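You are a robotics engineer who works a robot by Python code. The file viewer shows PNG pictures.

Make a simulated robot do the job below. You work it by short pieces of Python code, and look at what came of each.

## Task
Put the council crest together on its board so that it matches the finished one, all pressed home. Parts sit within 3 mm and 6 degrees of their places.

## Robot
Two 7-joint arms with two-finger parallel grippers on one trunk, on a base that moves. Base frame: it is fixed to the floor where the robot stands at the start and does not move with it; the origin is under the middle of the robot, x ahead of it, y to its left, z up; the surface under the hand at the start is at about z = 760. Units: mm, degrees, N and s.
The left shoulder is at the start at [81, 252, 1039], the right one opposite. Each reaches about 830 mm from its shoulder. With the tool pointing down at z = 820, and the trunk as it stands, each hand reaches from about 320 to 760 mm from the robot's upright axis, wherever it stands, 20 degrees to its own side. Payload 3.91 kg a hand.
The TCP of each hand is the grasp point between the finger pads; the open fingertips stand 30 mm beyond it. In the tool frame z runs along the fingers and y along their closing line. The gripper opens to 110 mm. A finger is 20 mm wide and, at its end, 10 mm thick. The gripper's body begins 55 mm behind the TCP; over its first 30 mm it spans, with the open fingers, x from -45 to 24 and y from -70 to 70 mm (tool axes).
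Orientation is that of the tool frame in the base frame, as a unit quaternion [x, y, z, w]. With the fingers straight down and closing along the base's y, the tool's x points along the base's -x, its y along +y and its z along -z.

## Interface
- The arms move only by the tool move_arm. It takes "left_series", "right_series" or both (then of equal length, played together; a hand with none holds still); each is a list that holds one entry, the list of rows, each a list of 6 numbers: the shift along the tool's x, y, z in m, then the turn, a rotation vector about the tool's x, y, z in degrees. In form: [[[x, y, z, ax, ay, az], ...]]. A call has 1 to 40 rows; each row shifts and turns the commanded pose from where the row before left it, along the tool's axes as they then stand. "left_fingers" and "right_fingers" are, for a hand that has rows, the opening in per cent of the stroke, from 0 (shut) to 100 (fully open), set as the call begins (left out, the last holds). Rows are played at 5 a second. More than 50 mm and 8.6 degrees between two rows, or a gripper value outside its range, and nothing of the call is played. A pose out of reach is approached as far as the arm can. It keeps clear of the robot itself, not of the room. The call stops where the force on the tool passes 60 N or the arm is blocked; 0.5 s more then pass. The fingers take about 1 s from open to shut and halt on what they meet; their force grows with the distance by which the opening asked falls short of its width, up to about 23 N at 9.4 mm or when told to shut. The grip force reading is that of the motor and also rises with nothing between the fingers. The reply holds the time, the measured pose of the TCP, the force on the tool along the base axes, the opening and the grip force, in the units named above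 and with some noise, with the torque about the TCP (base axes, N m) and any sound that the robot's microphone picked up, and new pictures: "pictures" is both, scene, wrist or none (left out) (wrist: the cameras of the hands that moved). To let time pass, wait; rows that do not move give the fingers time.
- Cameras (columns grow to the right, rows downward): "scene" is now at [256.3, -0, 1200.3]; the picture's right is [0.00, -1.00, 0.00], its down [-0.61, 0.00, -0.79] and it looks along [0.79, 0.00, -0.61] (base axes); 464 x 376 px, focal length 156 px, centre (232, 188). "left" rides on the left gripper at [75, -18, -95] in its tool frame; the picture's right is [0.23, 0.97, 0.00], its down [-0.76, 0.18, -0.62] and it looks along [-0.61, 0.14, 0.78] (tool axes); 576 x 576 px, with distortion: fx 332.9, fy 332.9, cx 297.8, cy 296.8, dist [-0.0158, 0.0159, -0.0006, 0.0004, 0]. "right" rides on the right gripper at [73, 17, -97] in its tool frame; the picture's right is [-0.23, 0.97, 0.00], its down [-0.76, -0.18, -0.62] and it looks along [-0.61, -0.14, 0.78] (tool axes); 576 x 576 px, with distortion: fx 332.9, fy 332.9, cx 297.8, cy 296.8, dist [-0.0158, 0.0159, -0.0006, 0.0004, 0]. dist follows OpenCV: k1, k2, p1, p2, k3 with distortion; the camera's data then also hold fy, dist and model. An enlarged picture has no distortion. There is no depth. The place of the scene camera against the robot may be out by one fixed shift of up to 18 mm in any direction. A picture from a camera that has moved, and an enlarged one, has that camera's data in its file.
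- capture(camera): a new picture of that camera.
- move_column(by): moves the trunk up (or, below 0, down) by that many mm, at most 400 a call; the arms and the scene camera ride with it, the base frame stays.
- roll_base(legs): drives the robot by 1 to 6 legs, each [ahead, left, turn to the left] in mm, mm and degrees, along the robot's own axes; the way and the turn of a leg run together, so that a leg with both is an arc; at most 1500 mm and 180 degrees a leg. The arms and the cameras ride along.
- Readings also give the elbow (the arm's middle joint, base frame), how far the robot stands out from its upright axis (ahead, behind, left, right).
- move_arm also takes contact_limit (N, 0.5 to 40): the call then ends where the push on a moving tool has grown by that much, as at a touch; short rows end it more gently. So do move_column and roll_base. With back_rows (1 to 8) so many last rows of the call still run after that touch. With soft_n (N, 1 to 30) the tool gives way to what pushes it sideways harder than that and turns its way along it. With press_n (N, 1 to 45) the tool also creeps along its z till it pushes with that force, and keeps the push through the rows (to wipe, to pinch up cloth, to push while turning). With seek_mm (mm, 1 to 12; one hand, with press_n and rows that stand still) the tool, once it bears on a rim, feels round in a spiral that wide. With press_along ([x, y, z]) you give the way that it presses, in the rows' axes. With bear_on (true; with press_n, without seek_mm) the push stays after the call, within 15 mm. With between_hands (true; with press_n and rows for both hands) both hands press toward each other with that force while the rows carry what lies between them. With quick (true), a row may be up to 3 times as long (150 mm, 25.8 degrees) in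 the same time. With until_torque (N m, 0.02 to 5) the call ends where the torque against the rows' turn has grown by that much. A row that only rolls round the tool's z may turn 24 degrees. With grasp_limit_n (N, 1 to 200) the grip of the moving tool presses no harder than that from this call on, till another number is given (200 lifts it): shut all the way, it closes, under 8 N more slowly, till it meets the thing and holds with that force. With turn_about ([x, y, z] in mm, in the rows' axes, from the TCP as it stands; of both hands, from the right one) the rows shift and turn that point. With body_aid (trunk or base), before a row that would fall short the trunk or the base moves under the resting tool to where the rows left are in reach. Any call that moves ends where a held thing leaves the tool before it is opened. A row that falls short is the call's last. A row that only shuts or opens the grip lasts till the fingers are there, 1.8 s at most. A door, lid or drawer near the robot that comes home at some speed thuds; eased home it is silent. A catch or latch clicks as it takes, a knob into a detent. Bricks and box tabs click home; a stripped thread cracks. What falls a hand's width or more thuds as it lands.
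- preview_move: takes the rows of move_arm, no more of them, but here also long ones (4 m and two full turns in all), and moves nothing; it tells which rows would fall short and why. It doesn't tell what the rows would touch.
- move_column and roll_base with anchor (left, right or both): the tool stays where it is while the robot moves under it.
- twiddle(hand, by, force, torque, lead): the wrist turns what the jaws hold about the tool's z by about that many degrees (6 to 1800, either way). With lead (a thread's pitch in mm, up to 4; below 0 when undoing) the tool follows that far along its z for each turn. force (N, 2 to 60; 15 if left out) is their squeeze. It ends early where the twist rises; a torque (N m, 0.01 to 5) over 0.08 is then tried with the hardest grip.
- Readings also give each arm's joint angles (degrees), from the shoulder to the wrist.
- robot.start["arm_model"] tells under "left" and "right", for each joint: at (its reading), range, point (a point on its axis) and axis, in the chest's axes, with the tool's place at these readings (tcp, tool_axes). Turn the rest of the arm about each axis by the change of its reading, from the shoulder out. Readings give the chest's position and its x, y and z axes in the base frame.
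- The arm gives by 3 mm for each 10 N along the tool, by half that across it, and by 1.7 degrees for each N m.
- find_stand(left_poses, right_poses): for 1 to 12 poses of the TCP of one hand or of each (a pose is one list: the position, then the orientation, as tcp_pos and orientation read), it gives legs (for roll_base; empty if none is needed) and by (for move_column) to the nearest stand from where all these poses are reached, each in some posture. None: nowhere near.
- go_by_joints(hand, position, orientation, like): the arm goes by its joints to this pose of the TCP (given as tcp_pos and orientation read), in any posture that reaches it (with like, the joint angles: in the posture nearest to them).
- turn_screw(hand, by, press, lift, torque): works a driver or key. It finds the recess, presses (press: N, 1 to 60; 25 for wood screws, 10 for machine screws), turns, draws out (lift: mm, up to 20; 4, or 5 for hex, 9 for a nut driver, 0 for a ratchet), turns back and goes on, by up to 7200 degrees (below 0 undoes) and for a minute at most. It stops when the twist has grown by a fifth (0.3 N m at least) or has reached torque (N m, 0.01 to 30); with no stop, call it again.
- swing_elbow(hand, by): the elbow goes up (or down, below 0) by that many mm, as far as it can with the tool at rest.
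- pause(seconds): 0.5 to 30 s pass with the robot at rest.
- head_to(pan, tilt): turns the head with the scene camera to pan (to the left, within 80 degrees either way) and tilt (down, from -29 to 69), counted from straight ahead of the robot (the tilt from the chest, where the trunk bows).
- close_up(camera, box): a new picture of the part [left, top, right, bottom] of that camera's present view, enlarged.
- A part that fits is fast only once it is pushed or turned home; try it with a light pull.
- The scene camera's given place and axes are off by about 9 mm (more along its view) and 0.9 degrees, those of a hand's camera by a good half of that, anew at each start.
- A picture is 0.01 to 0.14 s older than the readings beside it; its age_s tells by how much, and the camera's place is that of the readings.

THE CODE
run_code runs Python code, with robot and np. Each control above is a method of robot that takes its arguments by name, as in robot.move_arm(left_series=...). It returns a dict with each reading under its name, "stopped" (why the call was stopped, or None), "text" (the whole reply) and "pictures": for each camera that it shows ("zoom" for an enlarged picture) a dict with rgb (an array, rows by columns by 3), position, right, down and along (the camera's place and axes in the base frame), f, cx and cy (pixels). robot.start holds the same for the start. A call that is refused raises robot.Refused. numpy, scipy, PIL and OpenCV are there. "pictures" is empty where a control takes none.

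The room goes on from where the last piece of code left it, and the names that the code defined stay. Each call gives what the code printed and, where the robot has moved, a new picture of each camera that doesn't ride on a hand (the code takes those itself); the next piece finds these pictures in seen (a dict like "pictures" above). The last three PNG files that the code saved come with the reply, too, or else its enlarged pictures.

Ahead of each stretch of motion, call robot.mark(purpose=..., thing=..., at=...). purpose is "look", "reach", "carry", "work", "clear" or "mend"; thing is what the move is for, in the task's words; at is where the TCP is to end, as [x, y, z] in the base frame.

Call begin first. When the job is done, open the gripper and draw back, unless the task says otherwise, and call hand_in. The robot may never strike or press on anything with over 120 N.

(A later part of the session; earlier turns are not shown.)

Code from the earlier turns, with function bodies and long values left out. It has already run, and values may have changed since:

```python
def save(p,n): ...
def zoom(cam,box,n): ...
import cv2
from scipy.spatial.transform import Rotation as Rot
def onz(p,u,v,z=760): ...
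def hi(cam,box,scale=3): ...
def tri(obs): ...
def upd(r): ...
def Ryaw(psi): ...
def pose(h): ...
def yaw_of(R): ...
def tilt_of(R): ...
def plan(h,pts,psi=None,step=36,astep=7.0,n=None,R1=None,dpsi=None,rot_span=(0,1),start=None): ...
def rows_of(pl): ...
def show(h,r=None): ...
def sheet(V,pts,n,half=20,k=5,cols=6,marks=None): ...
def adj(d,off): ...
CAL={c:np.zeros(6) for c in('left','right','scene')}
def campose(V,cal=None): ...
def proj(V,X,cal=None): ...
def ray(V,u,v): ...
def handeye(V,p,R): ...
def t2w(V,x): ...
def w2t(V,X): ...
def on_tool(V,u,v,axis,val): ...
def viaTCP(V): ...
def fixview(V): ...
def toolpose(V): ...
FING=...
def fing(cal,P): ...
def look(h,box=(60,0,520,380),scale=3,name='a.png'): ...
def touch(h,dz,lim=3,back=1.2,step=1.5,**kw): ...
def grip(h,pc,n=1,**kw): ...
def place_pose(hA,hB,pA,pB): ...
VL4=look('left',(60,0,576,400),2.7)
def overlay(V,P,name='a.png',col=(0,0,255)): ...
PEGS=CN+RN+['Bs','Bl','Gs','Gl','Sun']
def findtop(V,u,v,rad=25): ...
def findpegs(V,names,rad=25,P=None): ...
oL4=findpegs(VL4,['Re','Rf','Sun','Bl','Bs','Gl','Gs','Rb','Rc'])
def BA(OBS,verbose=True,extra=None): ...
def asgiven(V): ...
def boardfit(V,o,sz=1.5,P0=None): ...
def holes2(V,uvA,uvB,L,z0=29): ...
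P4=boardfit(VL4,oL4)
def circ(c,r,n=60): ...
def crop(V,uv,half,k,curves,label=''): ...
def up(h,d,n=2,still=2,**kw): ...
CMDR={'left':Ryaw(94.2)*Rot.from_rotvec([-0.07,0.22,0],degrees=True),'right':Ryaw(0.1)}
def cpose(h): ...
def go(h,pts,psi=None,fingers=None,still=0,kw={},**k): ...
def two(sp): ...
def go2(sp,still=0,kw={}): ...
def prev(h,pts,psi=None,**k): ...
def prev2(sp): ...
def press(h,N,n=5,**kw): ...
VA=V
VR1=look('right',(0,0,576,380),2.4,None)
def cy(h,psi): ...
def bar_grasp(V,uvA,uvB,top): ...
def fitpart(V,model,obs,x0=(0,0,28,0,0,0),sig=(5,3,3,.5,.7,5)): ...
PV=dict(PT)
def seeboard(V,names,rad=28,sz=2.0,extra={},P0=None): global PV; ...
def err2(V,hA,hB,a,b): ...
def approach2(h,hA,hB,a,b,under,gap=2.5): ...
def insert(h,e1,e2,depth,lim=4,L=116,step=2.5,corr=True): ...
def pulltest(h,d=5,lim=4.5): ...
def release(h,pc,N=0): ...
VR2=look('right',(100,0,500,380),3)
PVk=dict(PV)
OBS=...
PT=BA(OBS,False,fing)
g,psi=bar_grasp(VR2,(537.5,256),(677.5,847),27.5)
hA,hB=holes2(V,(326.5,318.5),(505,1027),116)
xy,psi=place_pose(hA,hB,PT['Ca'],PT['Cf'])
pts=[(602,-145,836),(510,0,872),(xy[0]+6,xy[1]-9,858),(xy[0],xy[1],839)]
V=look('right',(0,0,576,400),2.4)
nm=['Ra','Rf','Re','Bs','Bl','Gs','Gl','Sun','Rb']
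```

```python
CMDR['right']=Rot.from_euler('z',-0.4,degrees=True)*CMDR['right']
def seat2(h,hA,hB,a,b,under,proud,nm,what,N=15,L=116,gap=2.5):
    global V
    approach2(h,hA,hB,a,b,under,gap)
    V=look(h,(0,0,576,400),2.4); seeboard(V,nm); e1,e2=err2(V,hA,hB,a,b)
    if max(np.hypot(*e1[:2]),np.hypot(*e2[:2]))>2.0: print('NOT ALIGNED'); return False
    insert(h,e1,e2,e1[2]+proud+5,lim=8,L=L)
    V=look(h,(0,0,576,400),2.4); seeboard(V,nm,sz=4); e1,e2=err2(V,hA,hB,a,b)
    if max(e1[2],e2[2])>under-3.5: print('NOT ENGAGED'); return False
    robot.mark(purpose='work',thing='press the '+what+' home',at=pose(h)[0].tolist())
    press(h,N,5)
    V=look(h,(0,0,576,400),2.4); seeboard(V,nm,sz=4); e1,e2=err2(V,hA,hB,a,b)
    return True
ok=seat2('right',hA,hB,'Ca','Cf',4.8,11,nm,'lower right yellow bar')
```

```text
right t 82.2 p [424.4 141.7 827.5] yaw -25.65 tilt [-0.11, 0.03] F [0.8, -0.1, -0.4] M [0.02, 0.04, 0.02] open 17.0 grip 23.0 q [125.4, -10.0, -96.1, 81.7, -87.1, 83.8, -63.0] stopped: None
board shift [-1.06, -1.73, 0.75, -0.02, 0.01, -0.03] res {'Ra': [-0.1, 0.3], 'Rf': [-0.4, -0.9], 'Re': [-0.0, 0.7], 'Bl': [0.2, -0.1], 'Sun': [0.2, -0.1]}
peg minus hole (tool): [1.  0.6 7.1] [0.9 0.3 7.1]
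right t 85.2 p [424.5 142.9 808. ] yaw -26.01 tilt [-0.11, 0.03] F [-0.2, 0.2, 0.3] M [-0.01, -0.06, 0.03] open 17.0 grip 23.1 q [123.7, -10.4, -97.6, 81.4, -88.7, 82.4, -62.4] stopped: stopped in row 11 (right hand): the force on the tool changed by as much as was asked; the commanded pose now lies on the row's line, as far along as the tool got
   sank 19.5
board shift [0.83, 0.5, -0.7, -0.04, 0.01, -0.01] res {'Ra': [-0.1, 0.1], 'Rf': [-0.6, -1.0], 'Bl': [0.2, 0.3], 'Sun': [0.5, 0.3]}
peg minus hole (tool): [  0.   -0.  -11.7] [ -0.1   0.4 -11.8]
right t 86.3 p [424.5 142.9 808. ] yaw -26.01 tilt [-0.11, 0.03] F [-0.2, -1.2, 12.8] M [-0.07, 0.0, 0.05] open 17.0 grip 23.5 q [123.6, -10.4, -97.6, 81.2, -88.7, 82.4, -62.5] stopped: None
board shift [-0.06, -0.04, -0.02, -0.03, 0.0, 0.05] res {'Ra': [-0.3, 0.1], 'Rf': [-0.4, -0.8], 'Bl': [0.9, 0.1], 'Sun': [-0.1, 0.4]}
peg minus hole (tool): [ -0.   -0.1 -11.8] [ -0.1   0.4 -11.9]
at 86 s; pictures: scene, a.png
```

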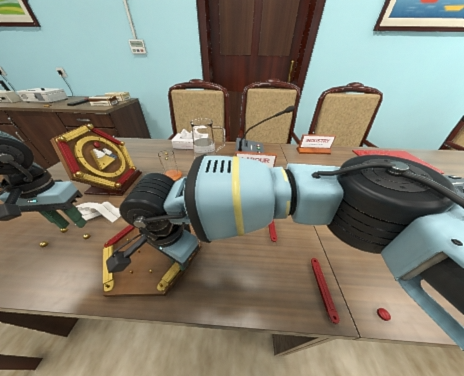

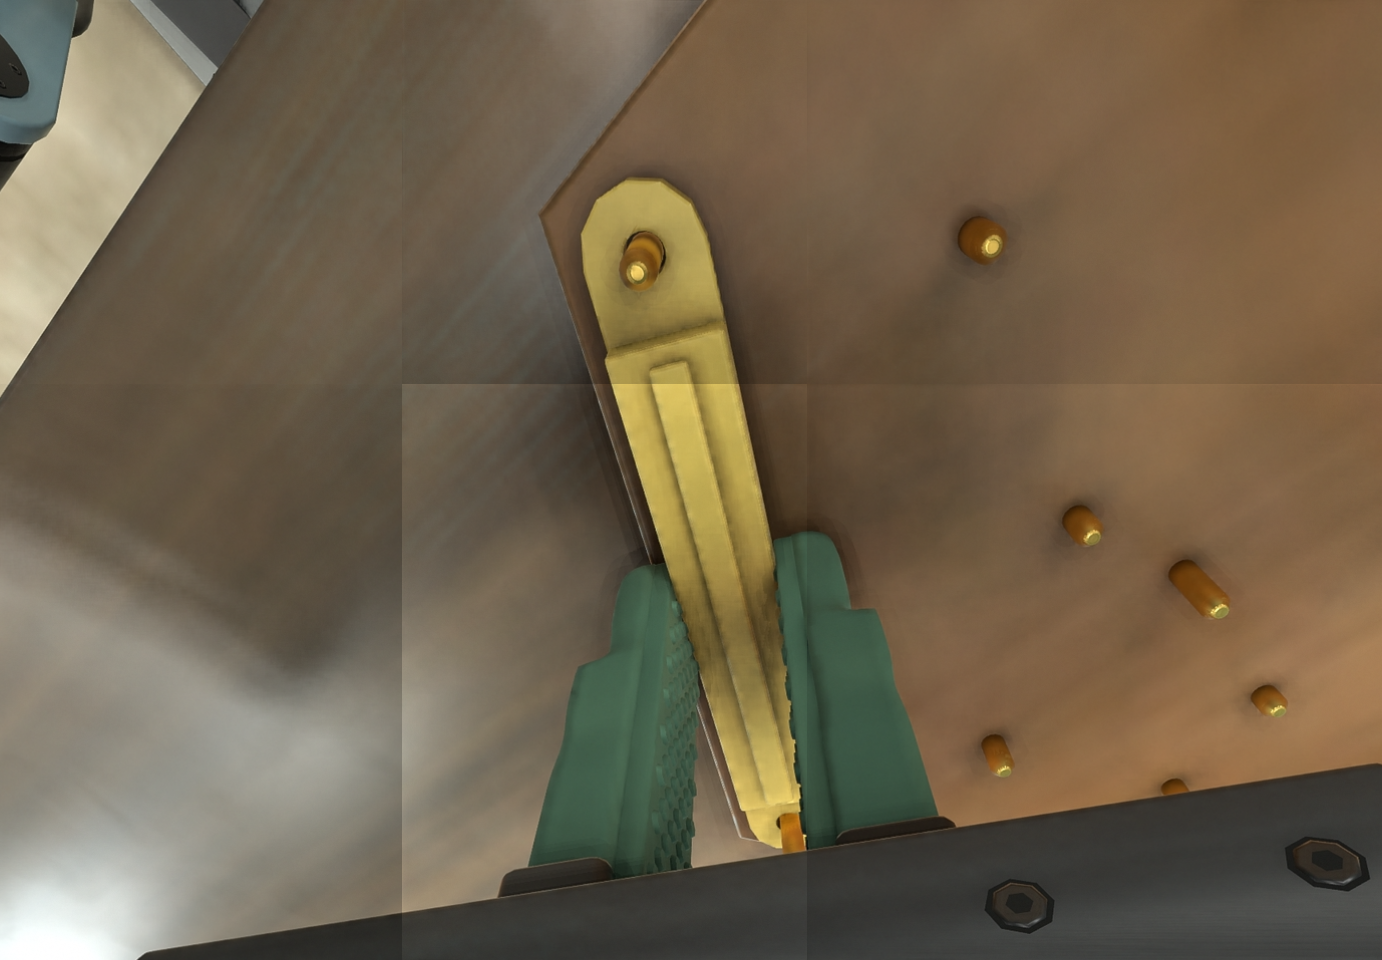

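```python
robot.mark(purpose='clear',thing='lower right yellow bar',at=[428,138,850])
r=release('right',31,13)
robot.mark(purpose='reach',thing='red bar (far)',at=[576,-107,790])
r=go('right',[(428,138,852),(500,15,875),(571,-98,864),(576,-106.7,846)],-0.4,still=1)
V=look('right',(100,0,500,380),3)
overlay(V,{k:PT[k] for k in('r2a','r2b')})
```

```text
right t 87.1 p [424.9 142.7 807.8] yaw -26.13 tilt [-0.22, 0.05] F [0.4, 0.4, 2.7] M [0.04, -0.03, 0.02] open 34.5 grip 1.0 q [123.6, -10.2, -97.6, 81.5, -88.9, 82.2, -62.4] stopped: None
right t 89.9 p [ 574.5 -106.7  846.2] yaw -0.57 tilt [-0.11, 0.23] F [-0.1, 0.3, -1.1] M [0.04, -0.01, -0.03] open 33.8 grip 0.0 q [125.3, 24.0, -93.8, 84.3, -87.7, 87.1, -119.2] stopped: None
r2a (np.float64(673.7), np.float64(861.0)); r2b (np.float64(530.1), np.float64(262.8));
at 90 s; pictures: scene, a.png
```

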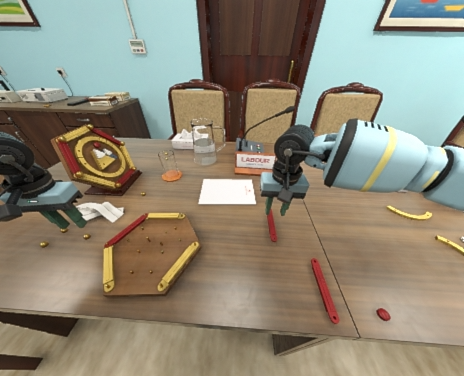

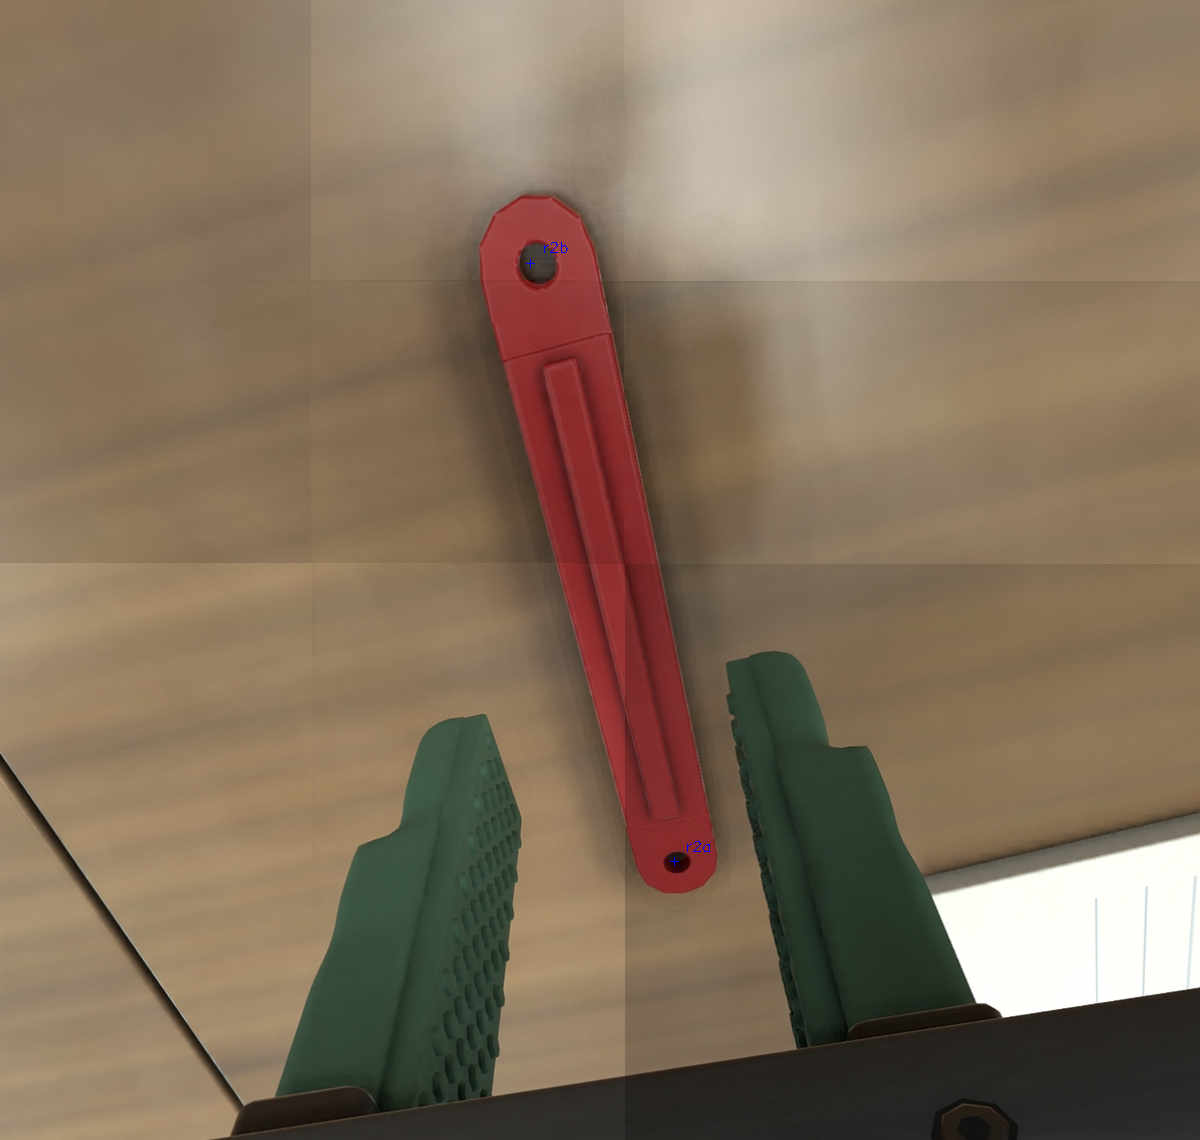

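```python
g,psi=bar_grasp(V,(537.5,264.5),(677.5,862),23.5)
r=go('right',[g],cy('right',psi),step=25)
r=grip('right',0)
V=look('right',(160,0,440,380),3)
```

```text
holes [ 517.5 -105.   767.6] [ 633.5 -105.9  767.1] yaw -0.46
right t 91.1 p [ 575.2 -106.2  790. ] yaw -0.23 tilt [0.0, 0.0] F [0.1, 0.2, 0.7] M [0.03, -0.03, -0.02] open 33.8 grip 0.0 q [120.2, 23.2, -96.0, 82.9, -91.9, 82.4, -119.8] stopped: None
right t 91.6 p [ 575.1 -106.3  789.9] yaw -0.11 tilt [0.11, -0.0] F [0.6, -0.4, 2.9] M [-0.04, -0.02, 0.0] open 16.9 grip 23.0 q [120.3, 23.1, -96.1, 82.9, -92.0, 82.4, -119.8] stopped: None
at 92 s; pictures: scene, a.png
```

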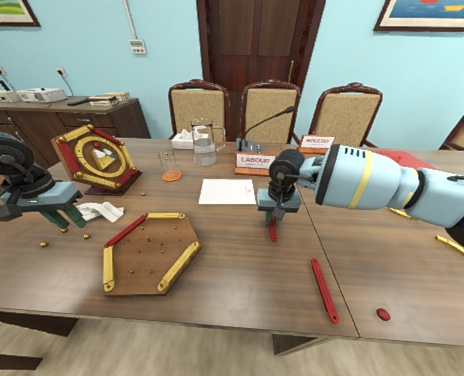

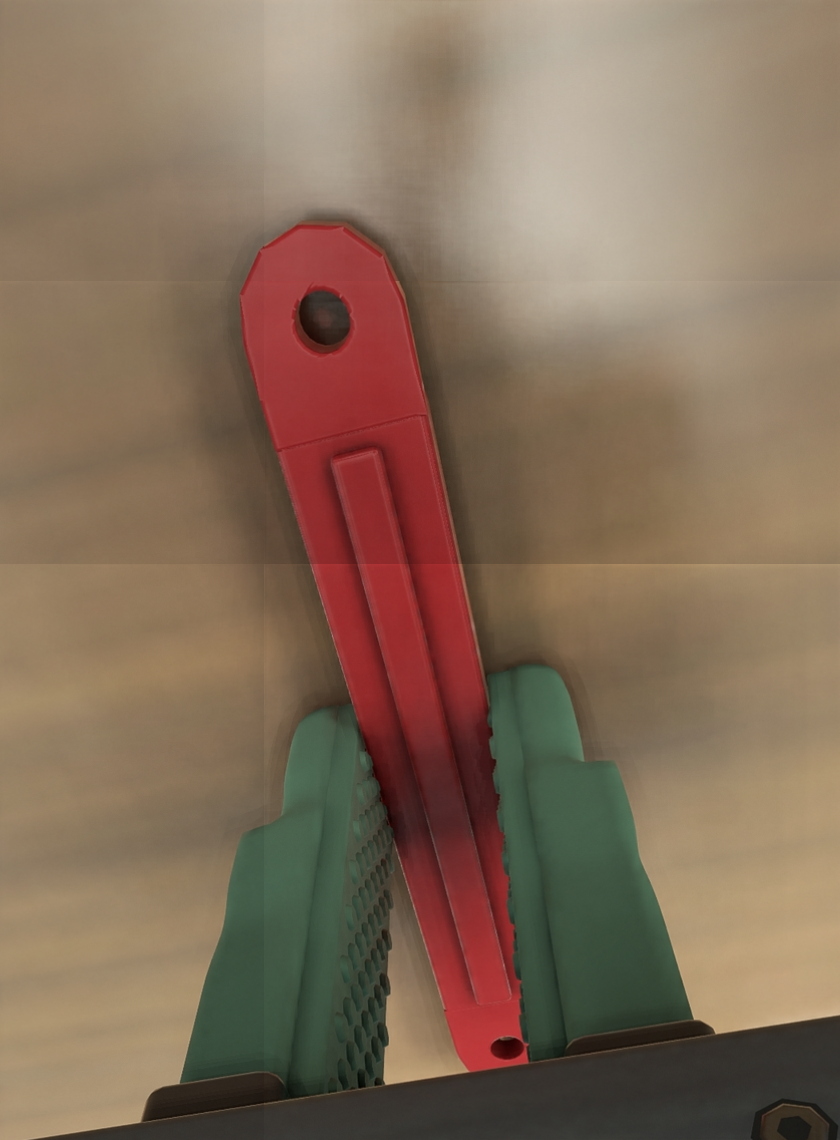

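```python
hA,hB=holes2(V,(323.5,320),(506.5,1047.5),116); print(hA,hB)
PT.update({k:PV[k] for k in PEGS})
xy,psi=place_pose(hA,hB,PT['Cf'],PT['Ce']); print(xy,psi)
robot.mark(purpose='carry',thing='red bar to the upper right side',at=[xy[0],xy[1],808])
pts=[(574,-99,836),(550,30,868),(xy[0]+2,xy[1]-9,855),(xy[0],xy[1],836)]
r=go('right',pts,psi,still=1)
V=look('right',(0,0,576,400),2.4)
nm=['Rf','Re','Rd','Bs','Bl','Gs','Gl','Sun']
seeboard(V,nm,P0=PT); err2(V,hA,hB,'Cf','Ce')
overlay(V,{**PV,'hA':t2w(V,hA),'hB':t2w(V,hB)})
```

```text
[57.9  0.3 22.9] [-58.1  -0.5  22.9]
[525.4 149.5] 34.37864785306289
right t 94.0 p [529.4 134.4 854.4] yaw 31.69 tilt [0.06, -0.22] F [-0.2, 0.0, -1.6] M [-0.04, -0.03, -0.01] open 16.9 grip 22.7 q [125.1, -13.6, -92.3, 56.8, -87.4, 88.5, -141.2] stopped: None
   !! orientation not reached
board shift [-0.26, 1.38, -0.64, 0.06, -0.04, 0.42] res {'Rf': [0.0, 1.1], 'Re': [0.4, 0.3], 'Rd': [-0.1, -0.5], 'Bs': [18.6, -12.3], 'Bl': [-1.9, 0.8], 'Gl': [-0.8, 0.2]}
peg minus hole (tool): [-5.5 13.2 40.7] [-5.5 19.5 41. ]
Cd (np.float64(1243.0), np.float64(801.2)); Ce (np.float64(855.3), np.float64(724.0)); Cf (np.float64(741.1), np.float64(231.4)); Rd (np.float64(1312.9), np.float64(648.0)); Re (np.float64(955.7), np.float64(564.2)); Rf (np.float64(933.9), np.float64(370.9)); Bs (np.float64(1203.9), np.float64(227.8)); Bl (np.float64(1189.4), np.float64(376.4)); Gl (np.float64(1333.8), np.float64(485.5)); Sun (np.float64(1073.2), np.float64(534.6)); hA (np.float64(642.7), np.float64(255.9)); hB (np.float64(789.1), np.float64(837.9));
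at 94 s; pictures: scene, a.png
```

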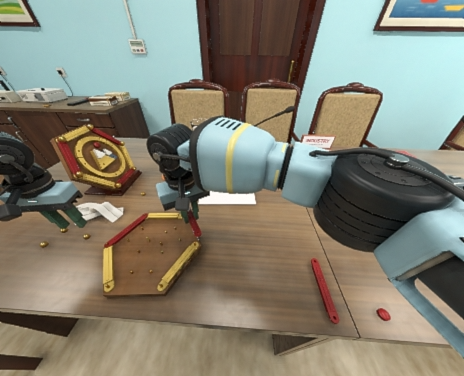

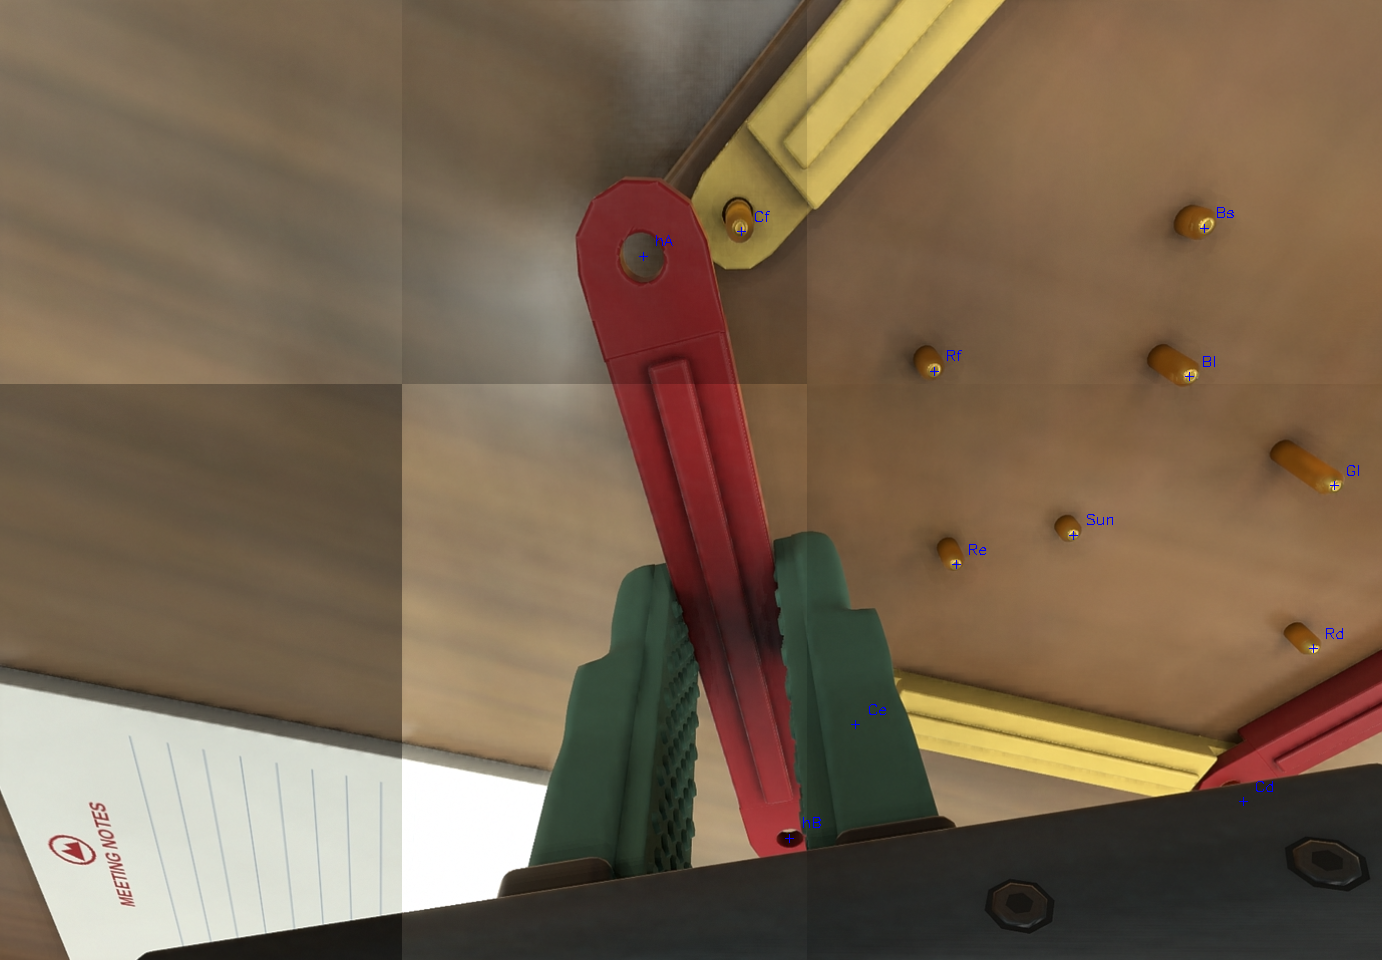

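```python
print(r['text'])
xy,psi=place_pose(hA,hB,PV['Cf'],PV['Ce']); print(xy,psi)
prev('right',[(xy[0],xy[1],830),(xy[0],xy[1],803)],psi,step=10)
```

```text
time_s: 94.0
left_tcp_pos: [491.4, 448.3, 848.8]
left_orientation: [-0.089, 0.996, 0.002, 0.0]
left_contact_force: [0.8, 0.6, -0.3]
left_moment: [0.0, 0.02, -0.03]
left_opening: 33.0
left_gripper_force: 0.0
left_joint angles: [115.3, 73.1, -80.8, 100.8, -92.2, 92.0, -142.4]
left_elbow: [202.0, 561.9, 1028.7]
right_tcp_pos: [529.4, 134.4, 854.4]
right_orientation: [-0.273, 0.962, 0.0, 0.002]
right_contact_force: [-0.2, 0.0, -1.6]
right_moment: [-0.04, -0.03, -0.01]
right_opening: 16.9
right_gripper_force: 22.7
right_joint angles: [125.1, -13.6, -92.3, 56.8, -87.4, 88.5, -141.2]
right_elbow: [396.1, -146.5, 1052.3]
right hand out of reach, approached as far as the arm can: row 10 (row 10: the arm would meet the robot's body; short by 12.0 mm and 1.0 degrees)
right joints allow a turn about the tool's z of: [70.0, -30.0]
trunk travel left (down, up): [-302.0, 212.0]
robot x, y, heading: [0.5, -3.2, -0.2]
stands out: [578.0, 315.0, 628.0, 319.0]
chest position: [65.0, -0.6, 1052.8]
chest axes: [[0.8345, 0.0001, -0.551], [0.0001, 1.0, 0.0002], [0.551, -0.0002, 0.8345]]
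head pan, tilt: [2.7, 40.6]
[525.7 151.3] 34.79927603290815
right hand would fall short: row 2, 3, 4 (row 2: the arm would meet the robot's body; short by 7.0 mm and 0.0 degrees; no clear posture reaches the last pose from here; it does with the base 100.0 mm ahead and 0.0 to the left; it does with the tool turned by [15.0, -3.0, 0.0] degrees about the base axes; with body_aid the robot looks for a place from which the rows are in reach)
at 94 s; pictures: scene
```

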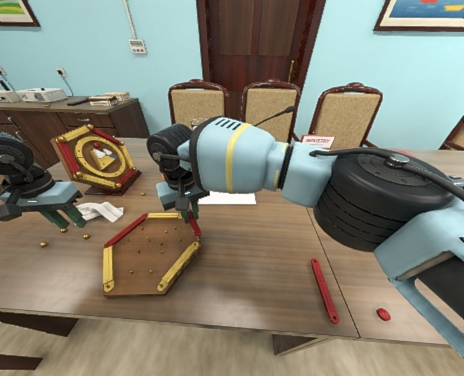

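```python
def P7(p,psi): return [float(v) for v in list(p)+list(Ryaw(psi).as_quat())]
for ps in(94.5,-85.5):
    print(ps,robot.find_stand(right_poses=[P7((526,151,805),34.8),P7((526,151,850),34.8),P7((367,226,805),ps),P7((367,226,850),ps),P7((398,-203,790),0)])['text'])
# emulate a base shift of 170 to the left by shifting the poses
for ps in(94.5,-85.5):
    prev('right',[(526,151-170,805)],34.8,step=200)
    prev('right',[(398,-203-170,850),(367,226-170,860),(367,226-170,805)],ps,step=60,astep=20,rot_span=(0.4,0.9))
```

```text
94.5 legs: [[0.0, 150.0, 0.0]]
by: 0.0
-85.5 legs: [[0.0, 150.0, 0.0]]
by: 0.0
every row is in reach
right hand would fall short: row 10, 11 (row 10: joint 7 at its end (1 is at the shoulder); short by 25.0 mm and 4.0 degrees; another posture of the arm reaches the last pose; with body_aid the robot looks for a place from which the rows are in reach)
every row is in reach
every row is in reach
at 94 s; pictures: scene
```

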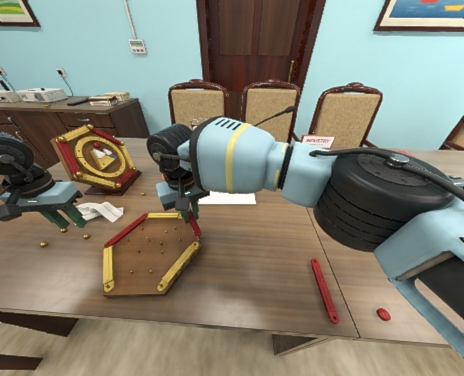

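```python
robot.mark(purpose='carry',thing='red bar to the upper right side',at=[525.7,151.3,808])
r=upd(robot.roll_base(legs=[[0,160,0]],anchor='both')); print(r['text'])
for h in('left','right'): CMDR[h]=pose(h)[1]; show(h)
```

```text
time_s: 97.9
left_tcp_pos: [491.5, 447.7, 849.5]
left_orientation: [-0.086, 0.996, 0.002, 0.0]
left_contact_force: [-0.1, 1.2, -0.3]
left_moment: [0.03, 0.01, 0.0]
left_opening: 33.0
left_gripper_force: 0.1
left_joint angles: [116.0, 57.2, -81.1, 111.1, -92.9, 94.1, -116.3]
left_elbow: [285.9, 676.3, 1020.0]
right_tcp_pos: [528.5, 134.4, 854.3]
right_orientation: [-0.27, 0.963, 0.0, 0.002]
right_contact_force: [0.1, 0.5, -0.4]
right_moment: [0.0, 0.0, -0.02]
right_opening: 16.9
right_gripper_force: 22.6
right_joint angles: [126.6, 15.2, -93.3, 88.2, -87.2, 87.5, -138.7]
right_elbow: [406.0, -149.0, 1055.6]
trunk travel left (down, up): [-302.0, 213.0]
robot x, y, heading: [-2.4, 164.1, -0.3]
stands out: [579.0, 315.0, 586.0, 373.0]
chest position: [63.3, 160.9, 1051.7]
chest axes: [[0.8336, -0.0026, -0.5523], [0.0032, 1.0, 0.0001], [0.5523, -0.0018, 0.8336]]
head pan, tilt: [2.7, 40.6]
left t 97.9 p [491.5 447.7 849.5] yaw 9.87 tilt [-0.23, -0.02] F [-0.1, 1.2, -0.3] M [0.03, 0.01, 0.0] open 33.0 grip 0.1 q [116.0, 57.2, -81.1, 111.1, -92.9, 94.1, -116.3] stopped: None
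right t 97.9 p [528.5 134.4 854.3] yaw 31.32 tilt [0.06, -0.22] F [0.1, 0.5, -0.4] M [0.0, 0.0, -0.02] open 16.9 grip 22.6 q [126.6, 15.2, -93.3, 88.2, -87.2, 87.5, -138.7] stopped: None
at 98 s; pictures: scene
```

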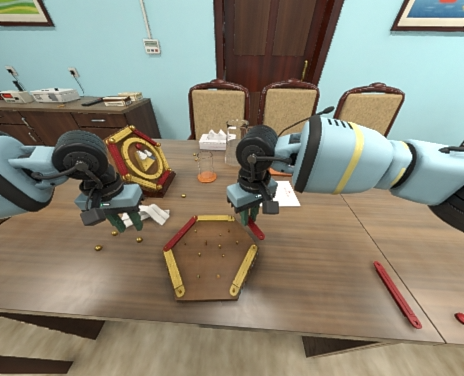

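```python
def seeboard(V,names,rad=28,sz=2.0,extra={},P0=None):
    global PV
    P0=PV if P0 is None else P0
    o=findpegs(V,names,rad,P0); o.update(extra)
    assert len(o)>=3,o
    import io,contextlib
    with contextlib.redirect_stdout(io.StringIO()):
        P1=boardfit(V,o,sz=sz,P0=P0)
    o2=findpegs(V,names,6,P1); o2.update(extra)
    if len(o2)>=3: o=o2
    with contextlib.redirect_stdout(io.StringIO()):
        P1=boardfit(V,o,sz=sz,P0=P0)
    o3={k:v for k,v in o.items() if np.linalg.norm(proj(V,P1[k])-v)<2.5}
    if len(o3)>=3: o=o3
    else: print('!! poor board fit')
    PV=boardfit(V,o,sz=sz,P0=P0); return PV
V=look('right',(0,0,576,400),2.4)
seeboard(V,nm+['Cf'],P0=PT); err2(V,hA,hB,'Cf','Ce')
ok=seat2('right',hA,hB,'Cf','Ce',4.8,6,nm,'upper right red bar',gap=3.5)
```

```text
board shift [0.55, 2.31, -4.8, 0.0, 0.02, 0.93] res {'Rf': [-0.4, -0.9], 'Rd': [-0.2, -0.3], 'Sun': [0.8, 2.2]}
peg minus hole (tool): [-8.3 12.3 44.7] [-8.1 20.4 45.2]
right t 100.0 p [528.2 153.3 819.5] yaw 35.28 tilt [0.11, 0.03] F [0.2, -0.6, 1.9] M [-0.04, -0.02, 0.0] open 16.9 grip 22.9 q [123.4, 12.0, -95.1, 85.6, -90.0, 85.0, -141.8] stopped: None
board shift [-1.01, -0.33, 3.74, -0.01, -0.0, -0.55] res {'Rf': [0.7, 2.3], 'Re': [-0.4, -0.2], 'Rd': [0.2, 0.4], 'Bl': [0.1, -2.0], 'Gl': [-0.2, 0.3], 'Sun': [-0.6, -0.6]}
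peg minus hole (tool): [3.1 0.9 6.4] [ 3.  -0.1  6.3]
NOT ALIGNED
at 100 s; pictures: scene, a.png
```

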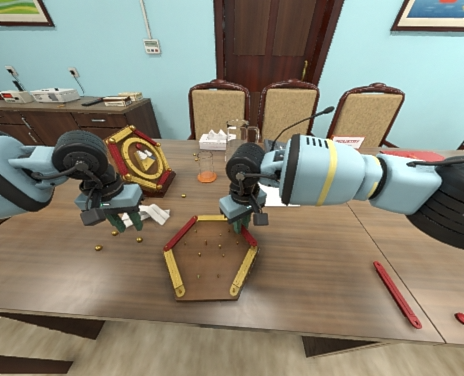

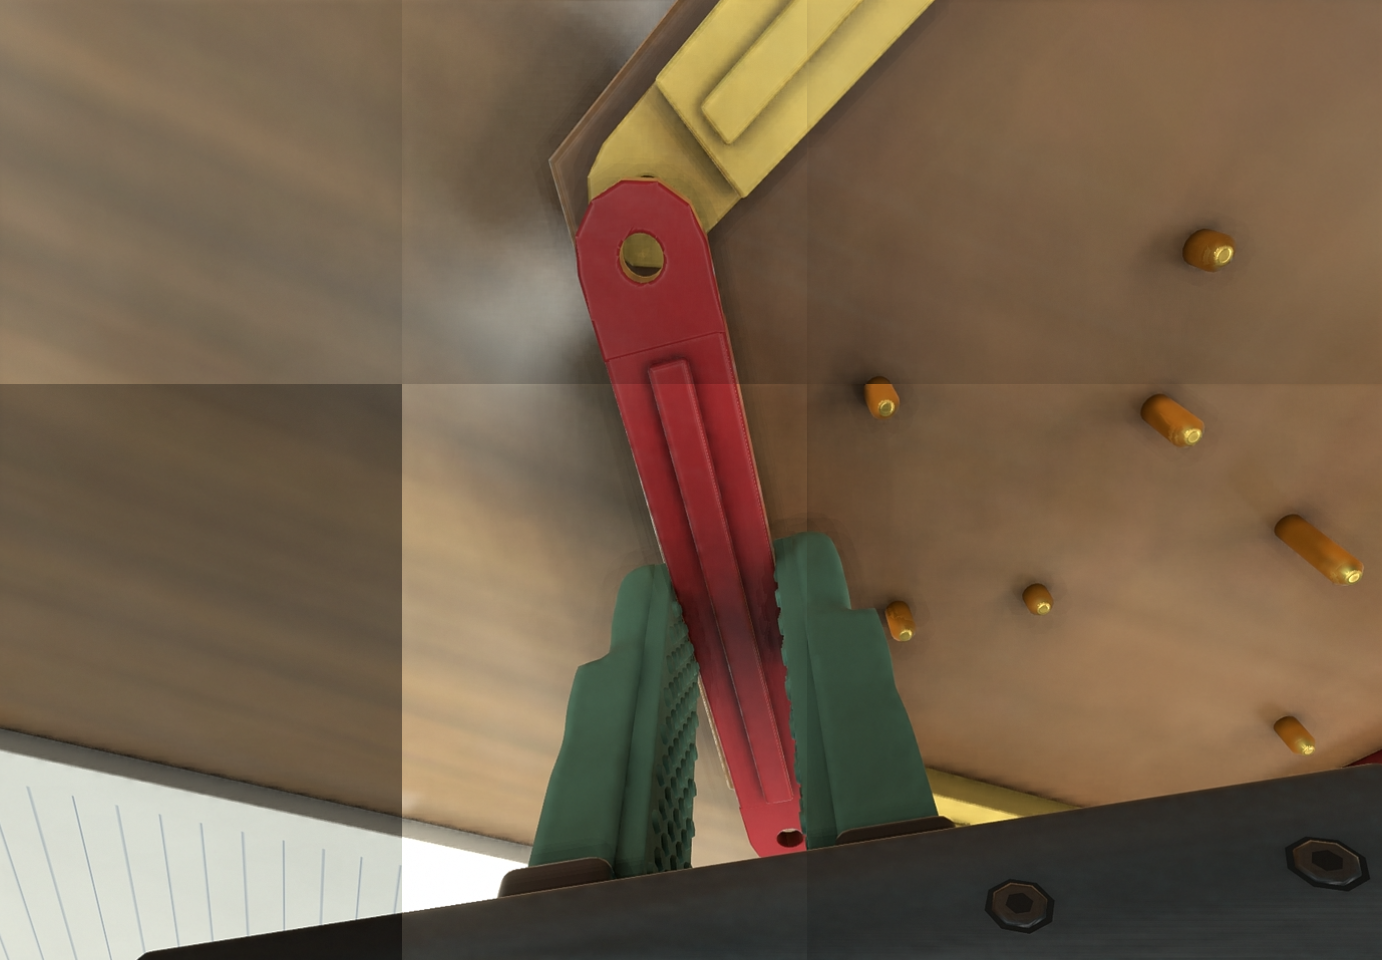

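```python
def findtop(V,u,v,rad=25):
    im=V['rgb']; m_=int(rad+22)
    u0,v0=int(max(0,u-m_)),int(max(0,v-m_)); w=im[v0:int(v+m_),u0:int(u+m_)].astype(np.float32)
    if w.size==0: return None
    w=cv2.GaussianBlur(w,(0,0),0.7)
    Y=w[...,1]-0.55*w[...,0]-0.35*w[...,2]; Y=Y-np.median(Y)
    yy,xx=np.mgrid[:Y.shape[0],:Y.shape[1]]; near=np.hypot(xx+u0-u,yy+v0-v)<rad+4
    if not near.any(): return None
    pk=Y[near].max()
    if pk<22: return None
    m=cv2.morphologyEx((Y>max(15,0.45*pk)).astype(np.uint8),cv2.MORPH_CLOSE,np.ones((3,3),np.uint8))
    n,lab,st,ce=cv2.connectedComponentsWithStats(m); best=None
    for i in range(1,n):
        if not 12<=st[i,4]<=700 or max(st[i,2],st[i,3])>34: continue
        M=cv2.moments(cv2.convexHull(np.argwhere(lab==i)[:,::-1].astype(np.int32)))
        if M['m00']<=0: continue
        c=np.array([M['m10']/M['m00']+u0,M['m01']/M['m00']+v0]); d=np.hypot(*(c-[u,v])); sc=Y[lab==i].sum()
        if d<rad and (best is None or sc>best[0]): best=(sc,c)
    return None if best is None else tuple(float(x) for x in best[1])
o=findpegs(V,nm,28,PV); sheet(V,o,'a.png')
print({k:np.round(np.array(v)-oL4[k],1).tolist() for k,v in findpegs(VL4,[k for k in oL4 if k!='Ce'],25,P4).items()})
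seeboard(V,nm,P0=PT); e1,e2=err2(V,hA,hB,'Cf','Ce')
```

```text
{'Re': [0.0, -0.2], 'Rf': [-1.1, -0.5], 'Sun': [-0.6, -0.8], 'Bl': [-0.5, -1.0], 'Bs': [-0.6, -0.9], 'Gl': [-0.3, -0.4], 'Gs': [-0.4, -0.3], 'Rb': [0.1, -0.4]}
board shift [-0.82, 1.45, -0.45, -0.11, 0.02, 0.18] res {'Rf': [-0.0, -0.7], 'Re': [-0.5, -0.7], 'Rd': [0.2, 0.5], 'Bs': [-1.6, 1.1], 'Bl': [0.4, -0.2], 'Gl': [0.9, 0.3], 'Sun': [0.3, -0.3]}
peg minus hole (tool): [4.1 0.9 5.5] [ 4.  -0.5  5.7]
at 100 s; pictures: a.png
```

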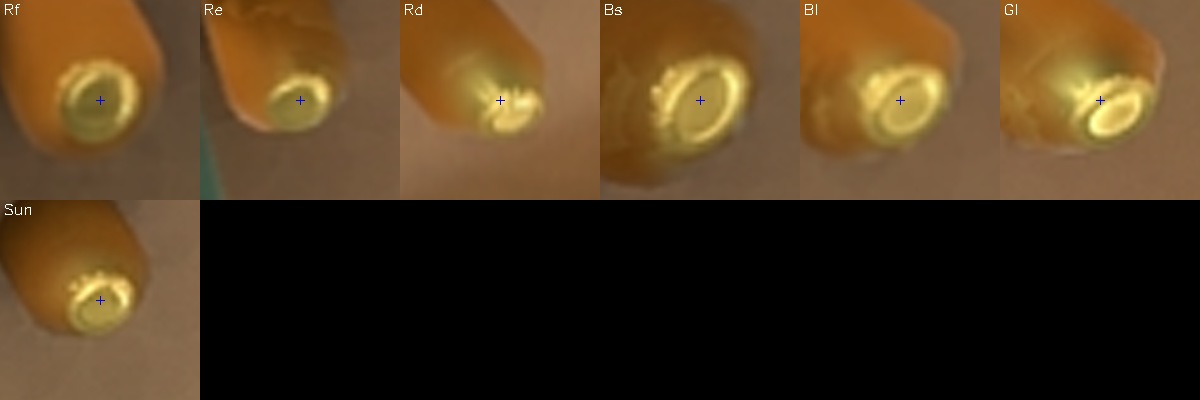

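```python
robot.mark(purpose='carry',thing='red bar to the upper right side',at=[525,151,807])
ok=seat2('right',hA,hB,'Cf','Ce',4.8,6,nm,'upper right red bar',gap=3.5)
```

```text
right t 100.5 p [525.7 151.1 821.6] yaw 34.80 tilt [0.25, -0.04] F [0.3, 0.7, 0.9] M [-0.01, -0.02, -0.03] open 16.9 grip 23.1 q [123.6, 12.6, -95.0, 86.8, -89.9, 85.1, -140.8] stopped: None
board shift [0.37, 0.07, 0.11, -0.1, 0.0, -0.01] res {'Rf': [-0.1, -0.5], 'Re': [-0.3, -1.0], 'Rd': [0.3, 0.3], 'Bs': [-1.2, 0.8], 'Bl': [0.2, -0.1], 'Gl': [0.9, 0.6], 'Sun': [0.2, -0.3]}
peg minus hole (tool): [0.5 0.7 7.3] [0.4 0.2 7.6]
right t 103.0 p [523.8 151.4 807.9] yaw 34.33 tilt [0.14, -0.08] F [1.0, 0.3, 2.1] M [0.01, 0.01, -0.01] open 16.9 grip 23.0 q [122.3, 12.5, -95.7, 86.6, -91.0, 84.1, -140.2] stopped: stopped in row 9 (right hand): the force on the tool changed by as much as was asked; the commanded pose now lies on the row's line, as far along as the tool got
   sank 13.7
board shift [-1.34, -0.39, 0.12, -0.03, 0.0, 0.11] res {'Rf': [-0.4, -0.3], 'Re': [-0.5, -0.5], 'Bs': [-0.8, 0.5], 'Bl': [1.4, 0.0], 'Sun': [0.5, 0.3]}
peg minus hole (tool): [ 0.2 -0.8 -6.6] [ 0.1 -0.2 -6.2]
right t 104.1 p [523.8 151.3 807.8] yaw 34.33 tilt [-0.08, -0.14] F [2.6, -1.9, 14.6] M [0.0, 0.15, 0.01] open 16.9 grip 22.5 q [122.2, 12.5, -95.6, 86.5, -91.1, 84.0, -140.3] stopped: None
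board shift [-0.0, -0.03, 0.18, -0.01, -0.0, -0.06] res {'Rf': [-0.2, -0.0], 'Re': [-0.6, -0.4], 'Bs': [-0.7, 0.3], 'Bl': [1.4, 0.0], 'Sun': [0.3, -0.0]}
peg minus hole (tool): [ 0.3 -0.8 -7. ] [ 0.2 -0.2 -6.4]
at 104 s; pictures: scene, a.png
```

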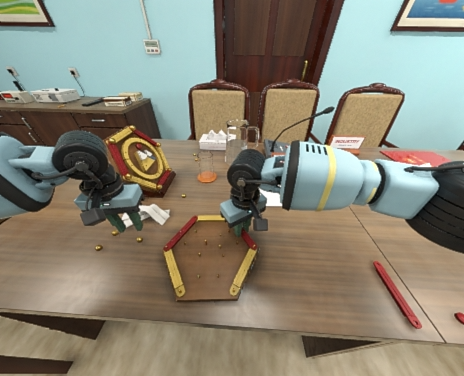

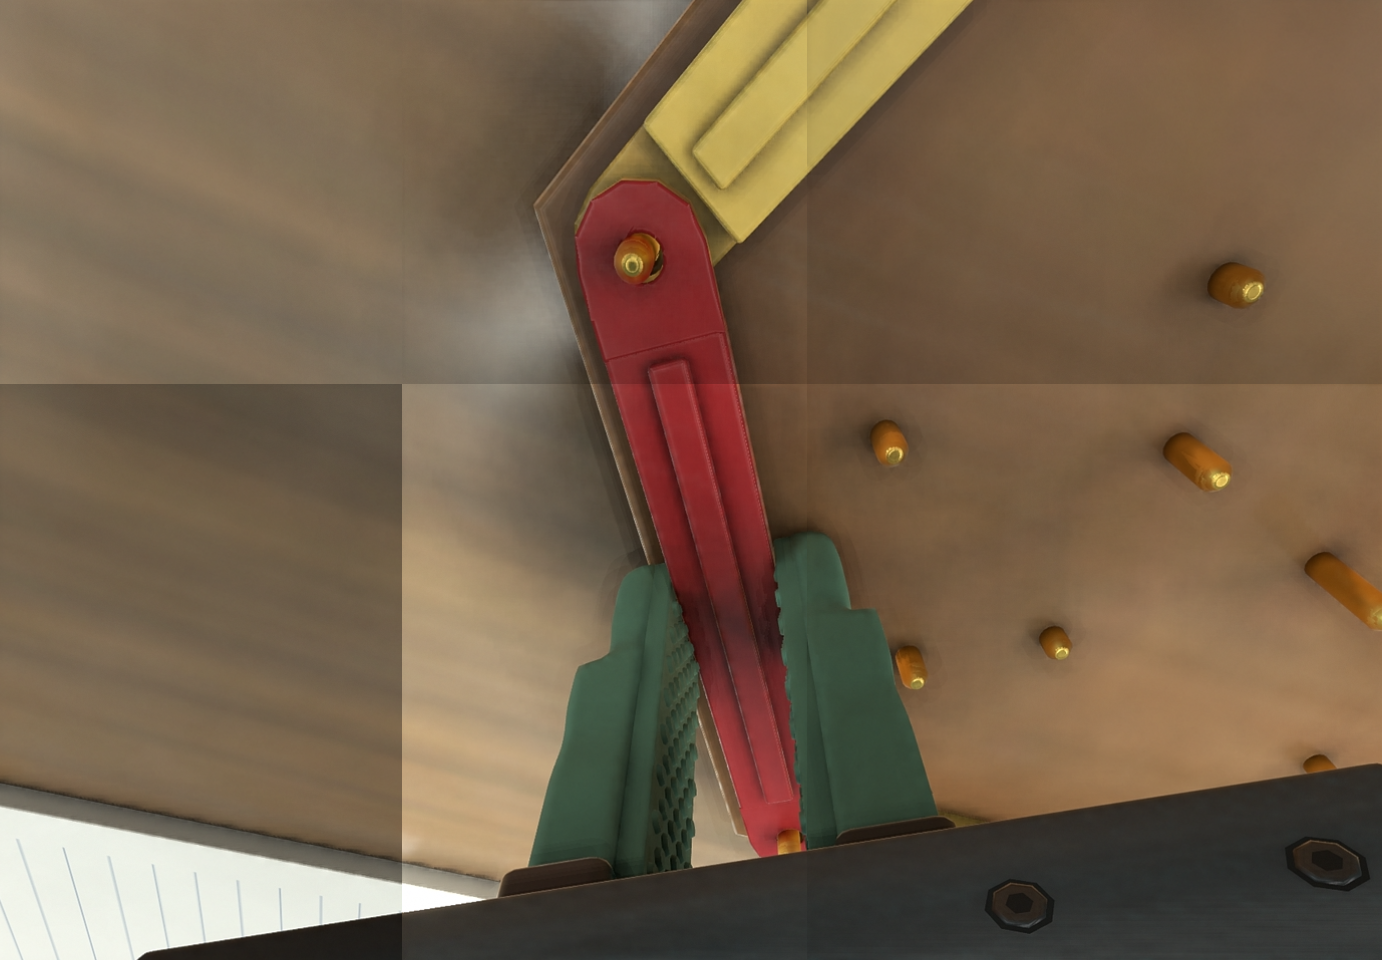

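```python
robot.mark(purpose='clear',thing='upper right red bar',at=[522,146,850])
r=release('right',30,15)
robot.mark(purpose='reach',thing='red bar (right)',at=[398,-203,790])
pts=[(522,146,852),(460,-30,878),(401,-194,864),(398,-203.3,846)]
prev('right',pts,-0.5)
r=go('right',pts,-0.5,still=1)
V=look('right',(100,0,500,380),3)
overlay(V,{k:PT[k] for k in('r3a','r3b')})
```

```text
right t 104.8 p [524.3 151.3 807.8] yaw 34.19 tilt [-0.01, -0.36] F [2.3, -0.5, 5.3] M [0.05, 0.03, -0.03] open 32.4 grip 0.0 q [122.2, 12.7, -95.5, 86.7, -91.1, 84.0, -140.3] stopped: None
every row is in reach
right t 108.1 p [ 397.2 -204.9  844.4] yaw -0.57 tilt [-0.0, -0.34] F [0.1, -0.7, -0.3] M [0.01, 0.03, 0.01] open 33.0 grip 0.0 q [122.1, 79.6, -90.3, 127.6, -91.3, 88.7, -131.7] stopped: None
r3a (np.float64(680.4), np.float64(859.8)); r3b (np.float64(541.0), np.float64(254.1));
at 108 s; pictures: scene, a.png
```

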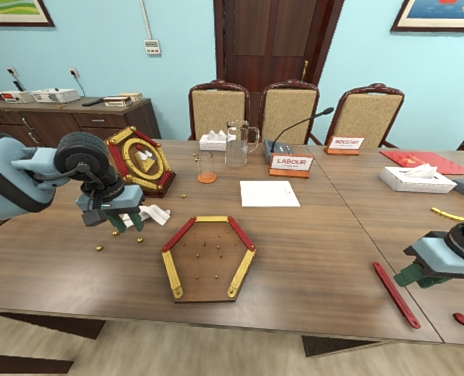

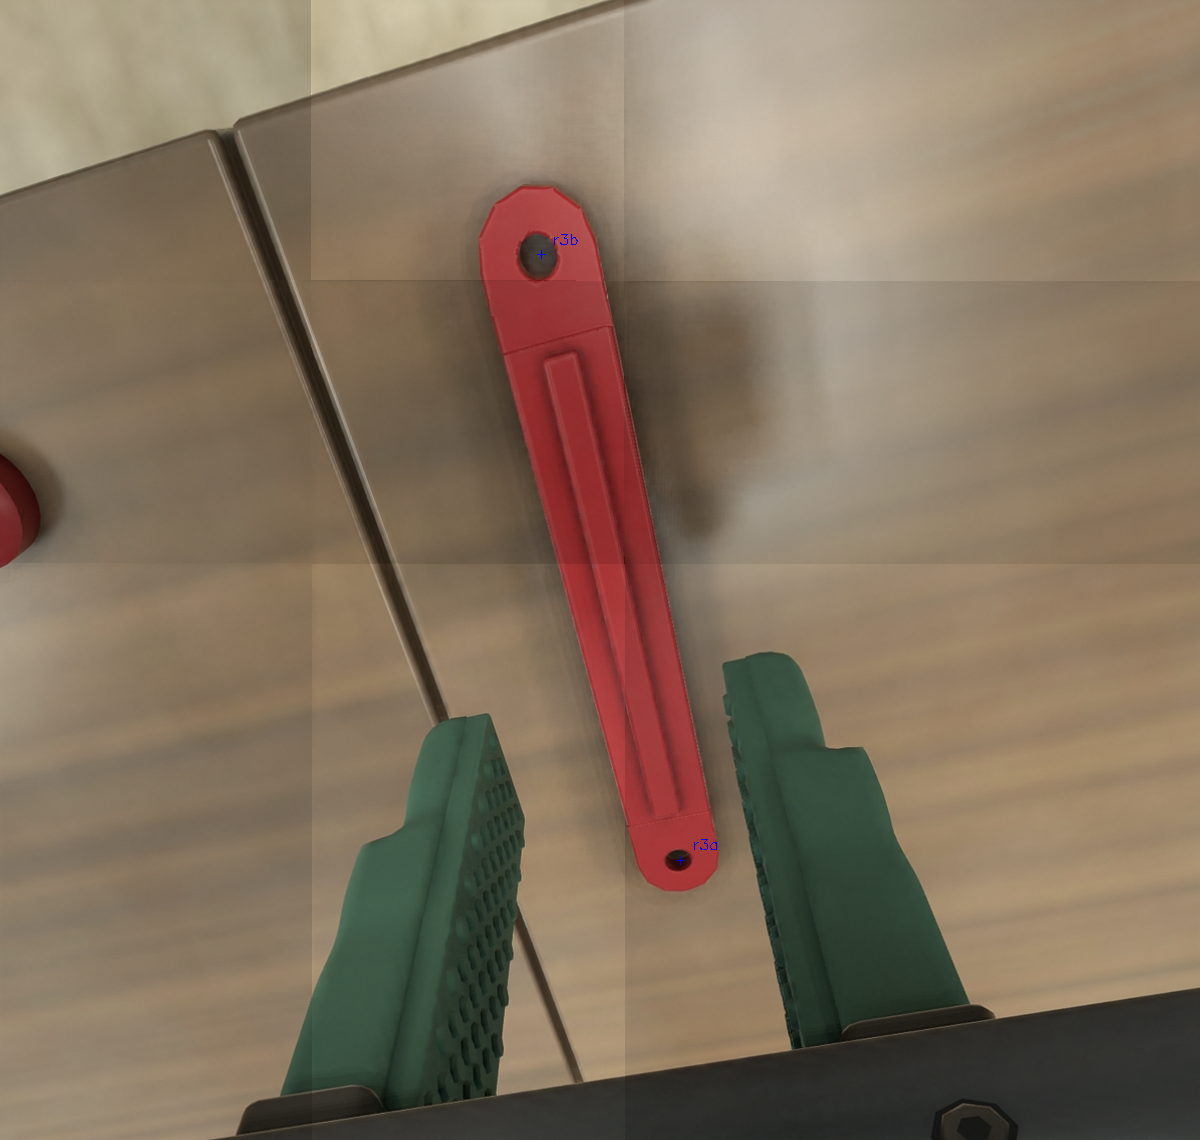

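```python
VSun0=look('right',(20,100,180,260),3.6,'b.png')
g,psi=bar_grasp(V,(538,256),(678.5,860),23.5)
r=go('right',[g],cy('right',psi),step=25)
r=grip('right',0)
V=look('right',(160,0,440,380),3)
```

```text
holes [ 339.8 -202.9  766. ] [ 455.8 -203.9  766.7] yaw -0.48
right t 109.6 p [ 398.  -202.2  790.2] yaw -0.46 tilt [-0.0, -0.34] F [0.2, 0.0, 0.8] M [-0.02, 0.0, 0.04] open 32.8 grip 0.1 q [121.8, 78.3, -99.8, 126.6, -97.4, 80.7, -130.7] stopped: None
right t 110.1 p [ 398.3 -202.4  790.3] yaw -0.57 tilt [0.0, 0.11] F [-0.1, -0.1, 0.3] M [-0.01, 0.03, 0.01] open 16.8 grip 23.2 q [121.7, 78.1, -99.7, 126.2, -97.0, 81.1, -130.9] stopped: None
at 110 s; pictures: scene, b.png, a.png
```

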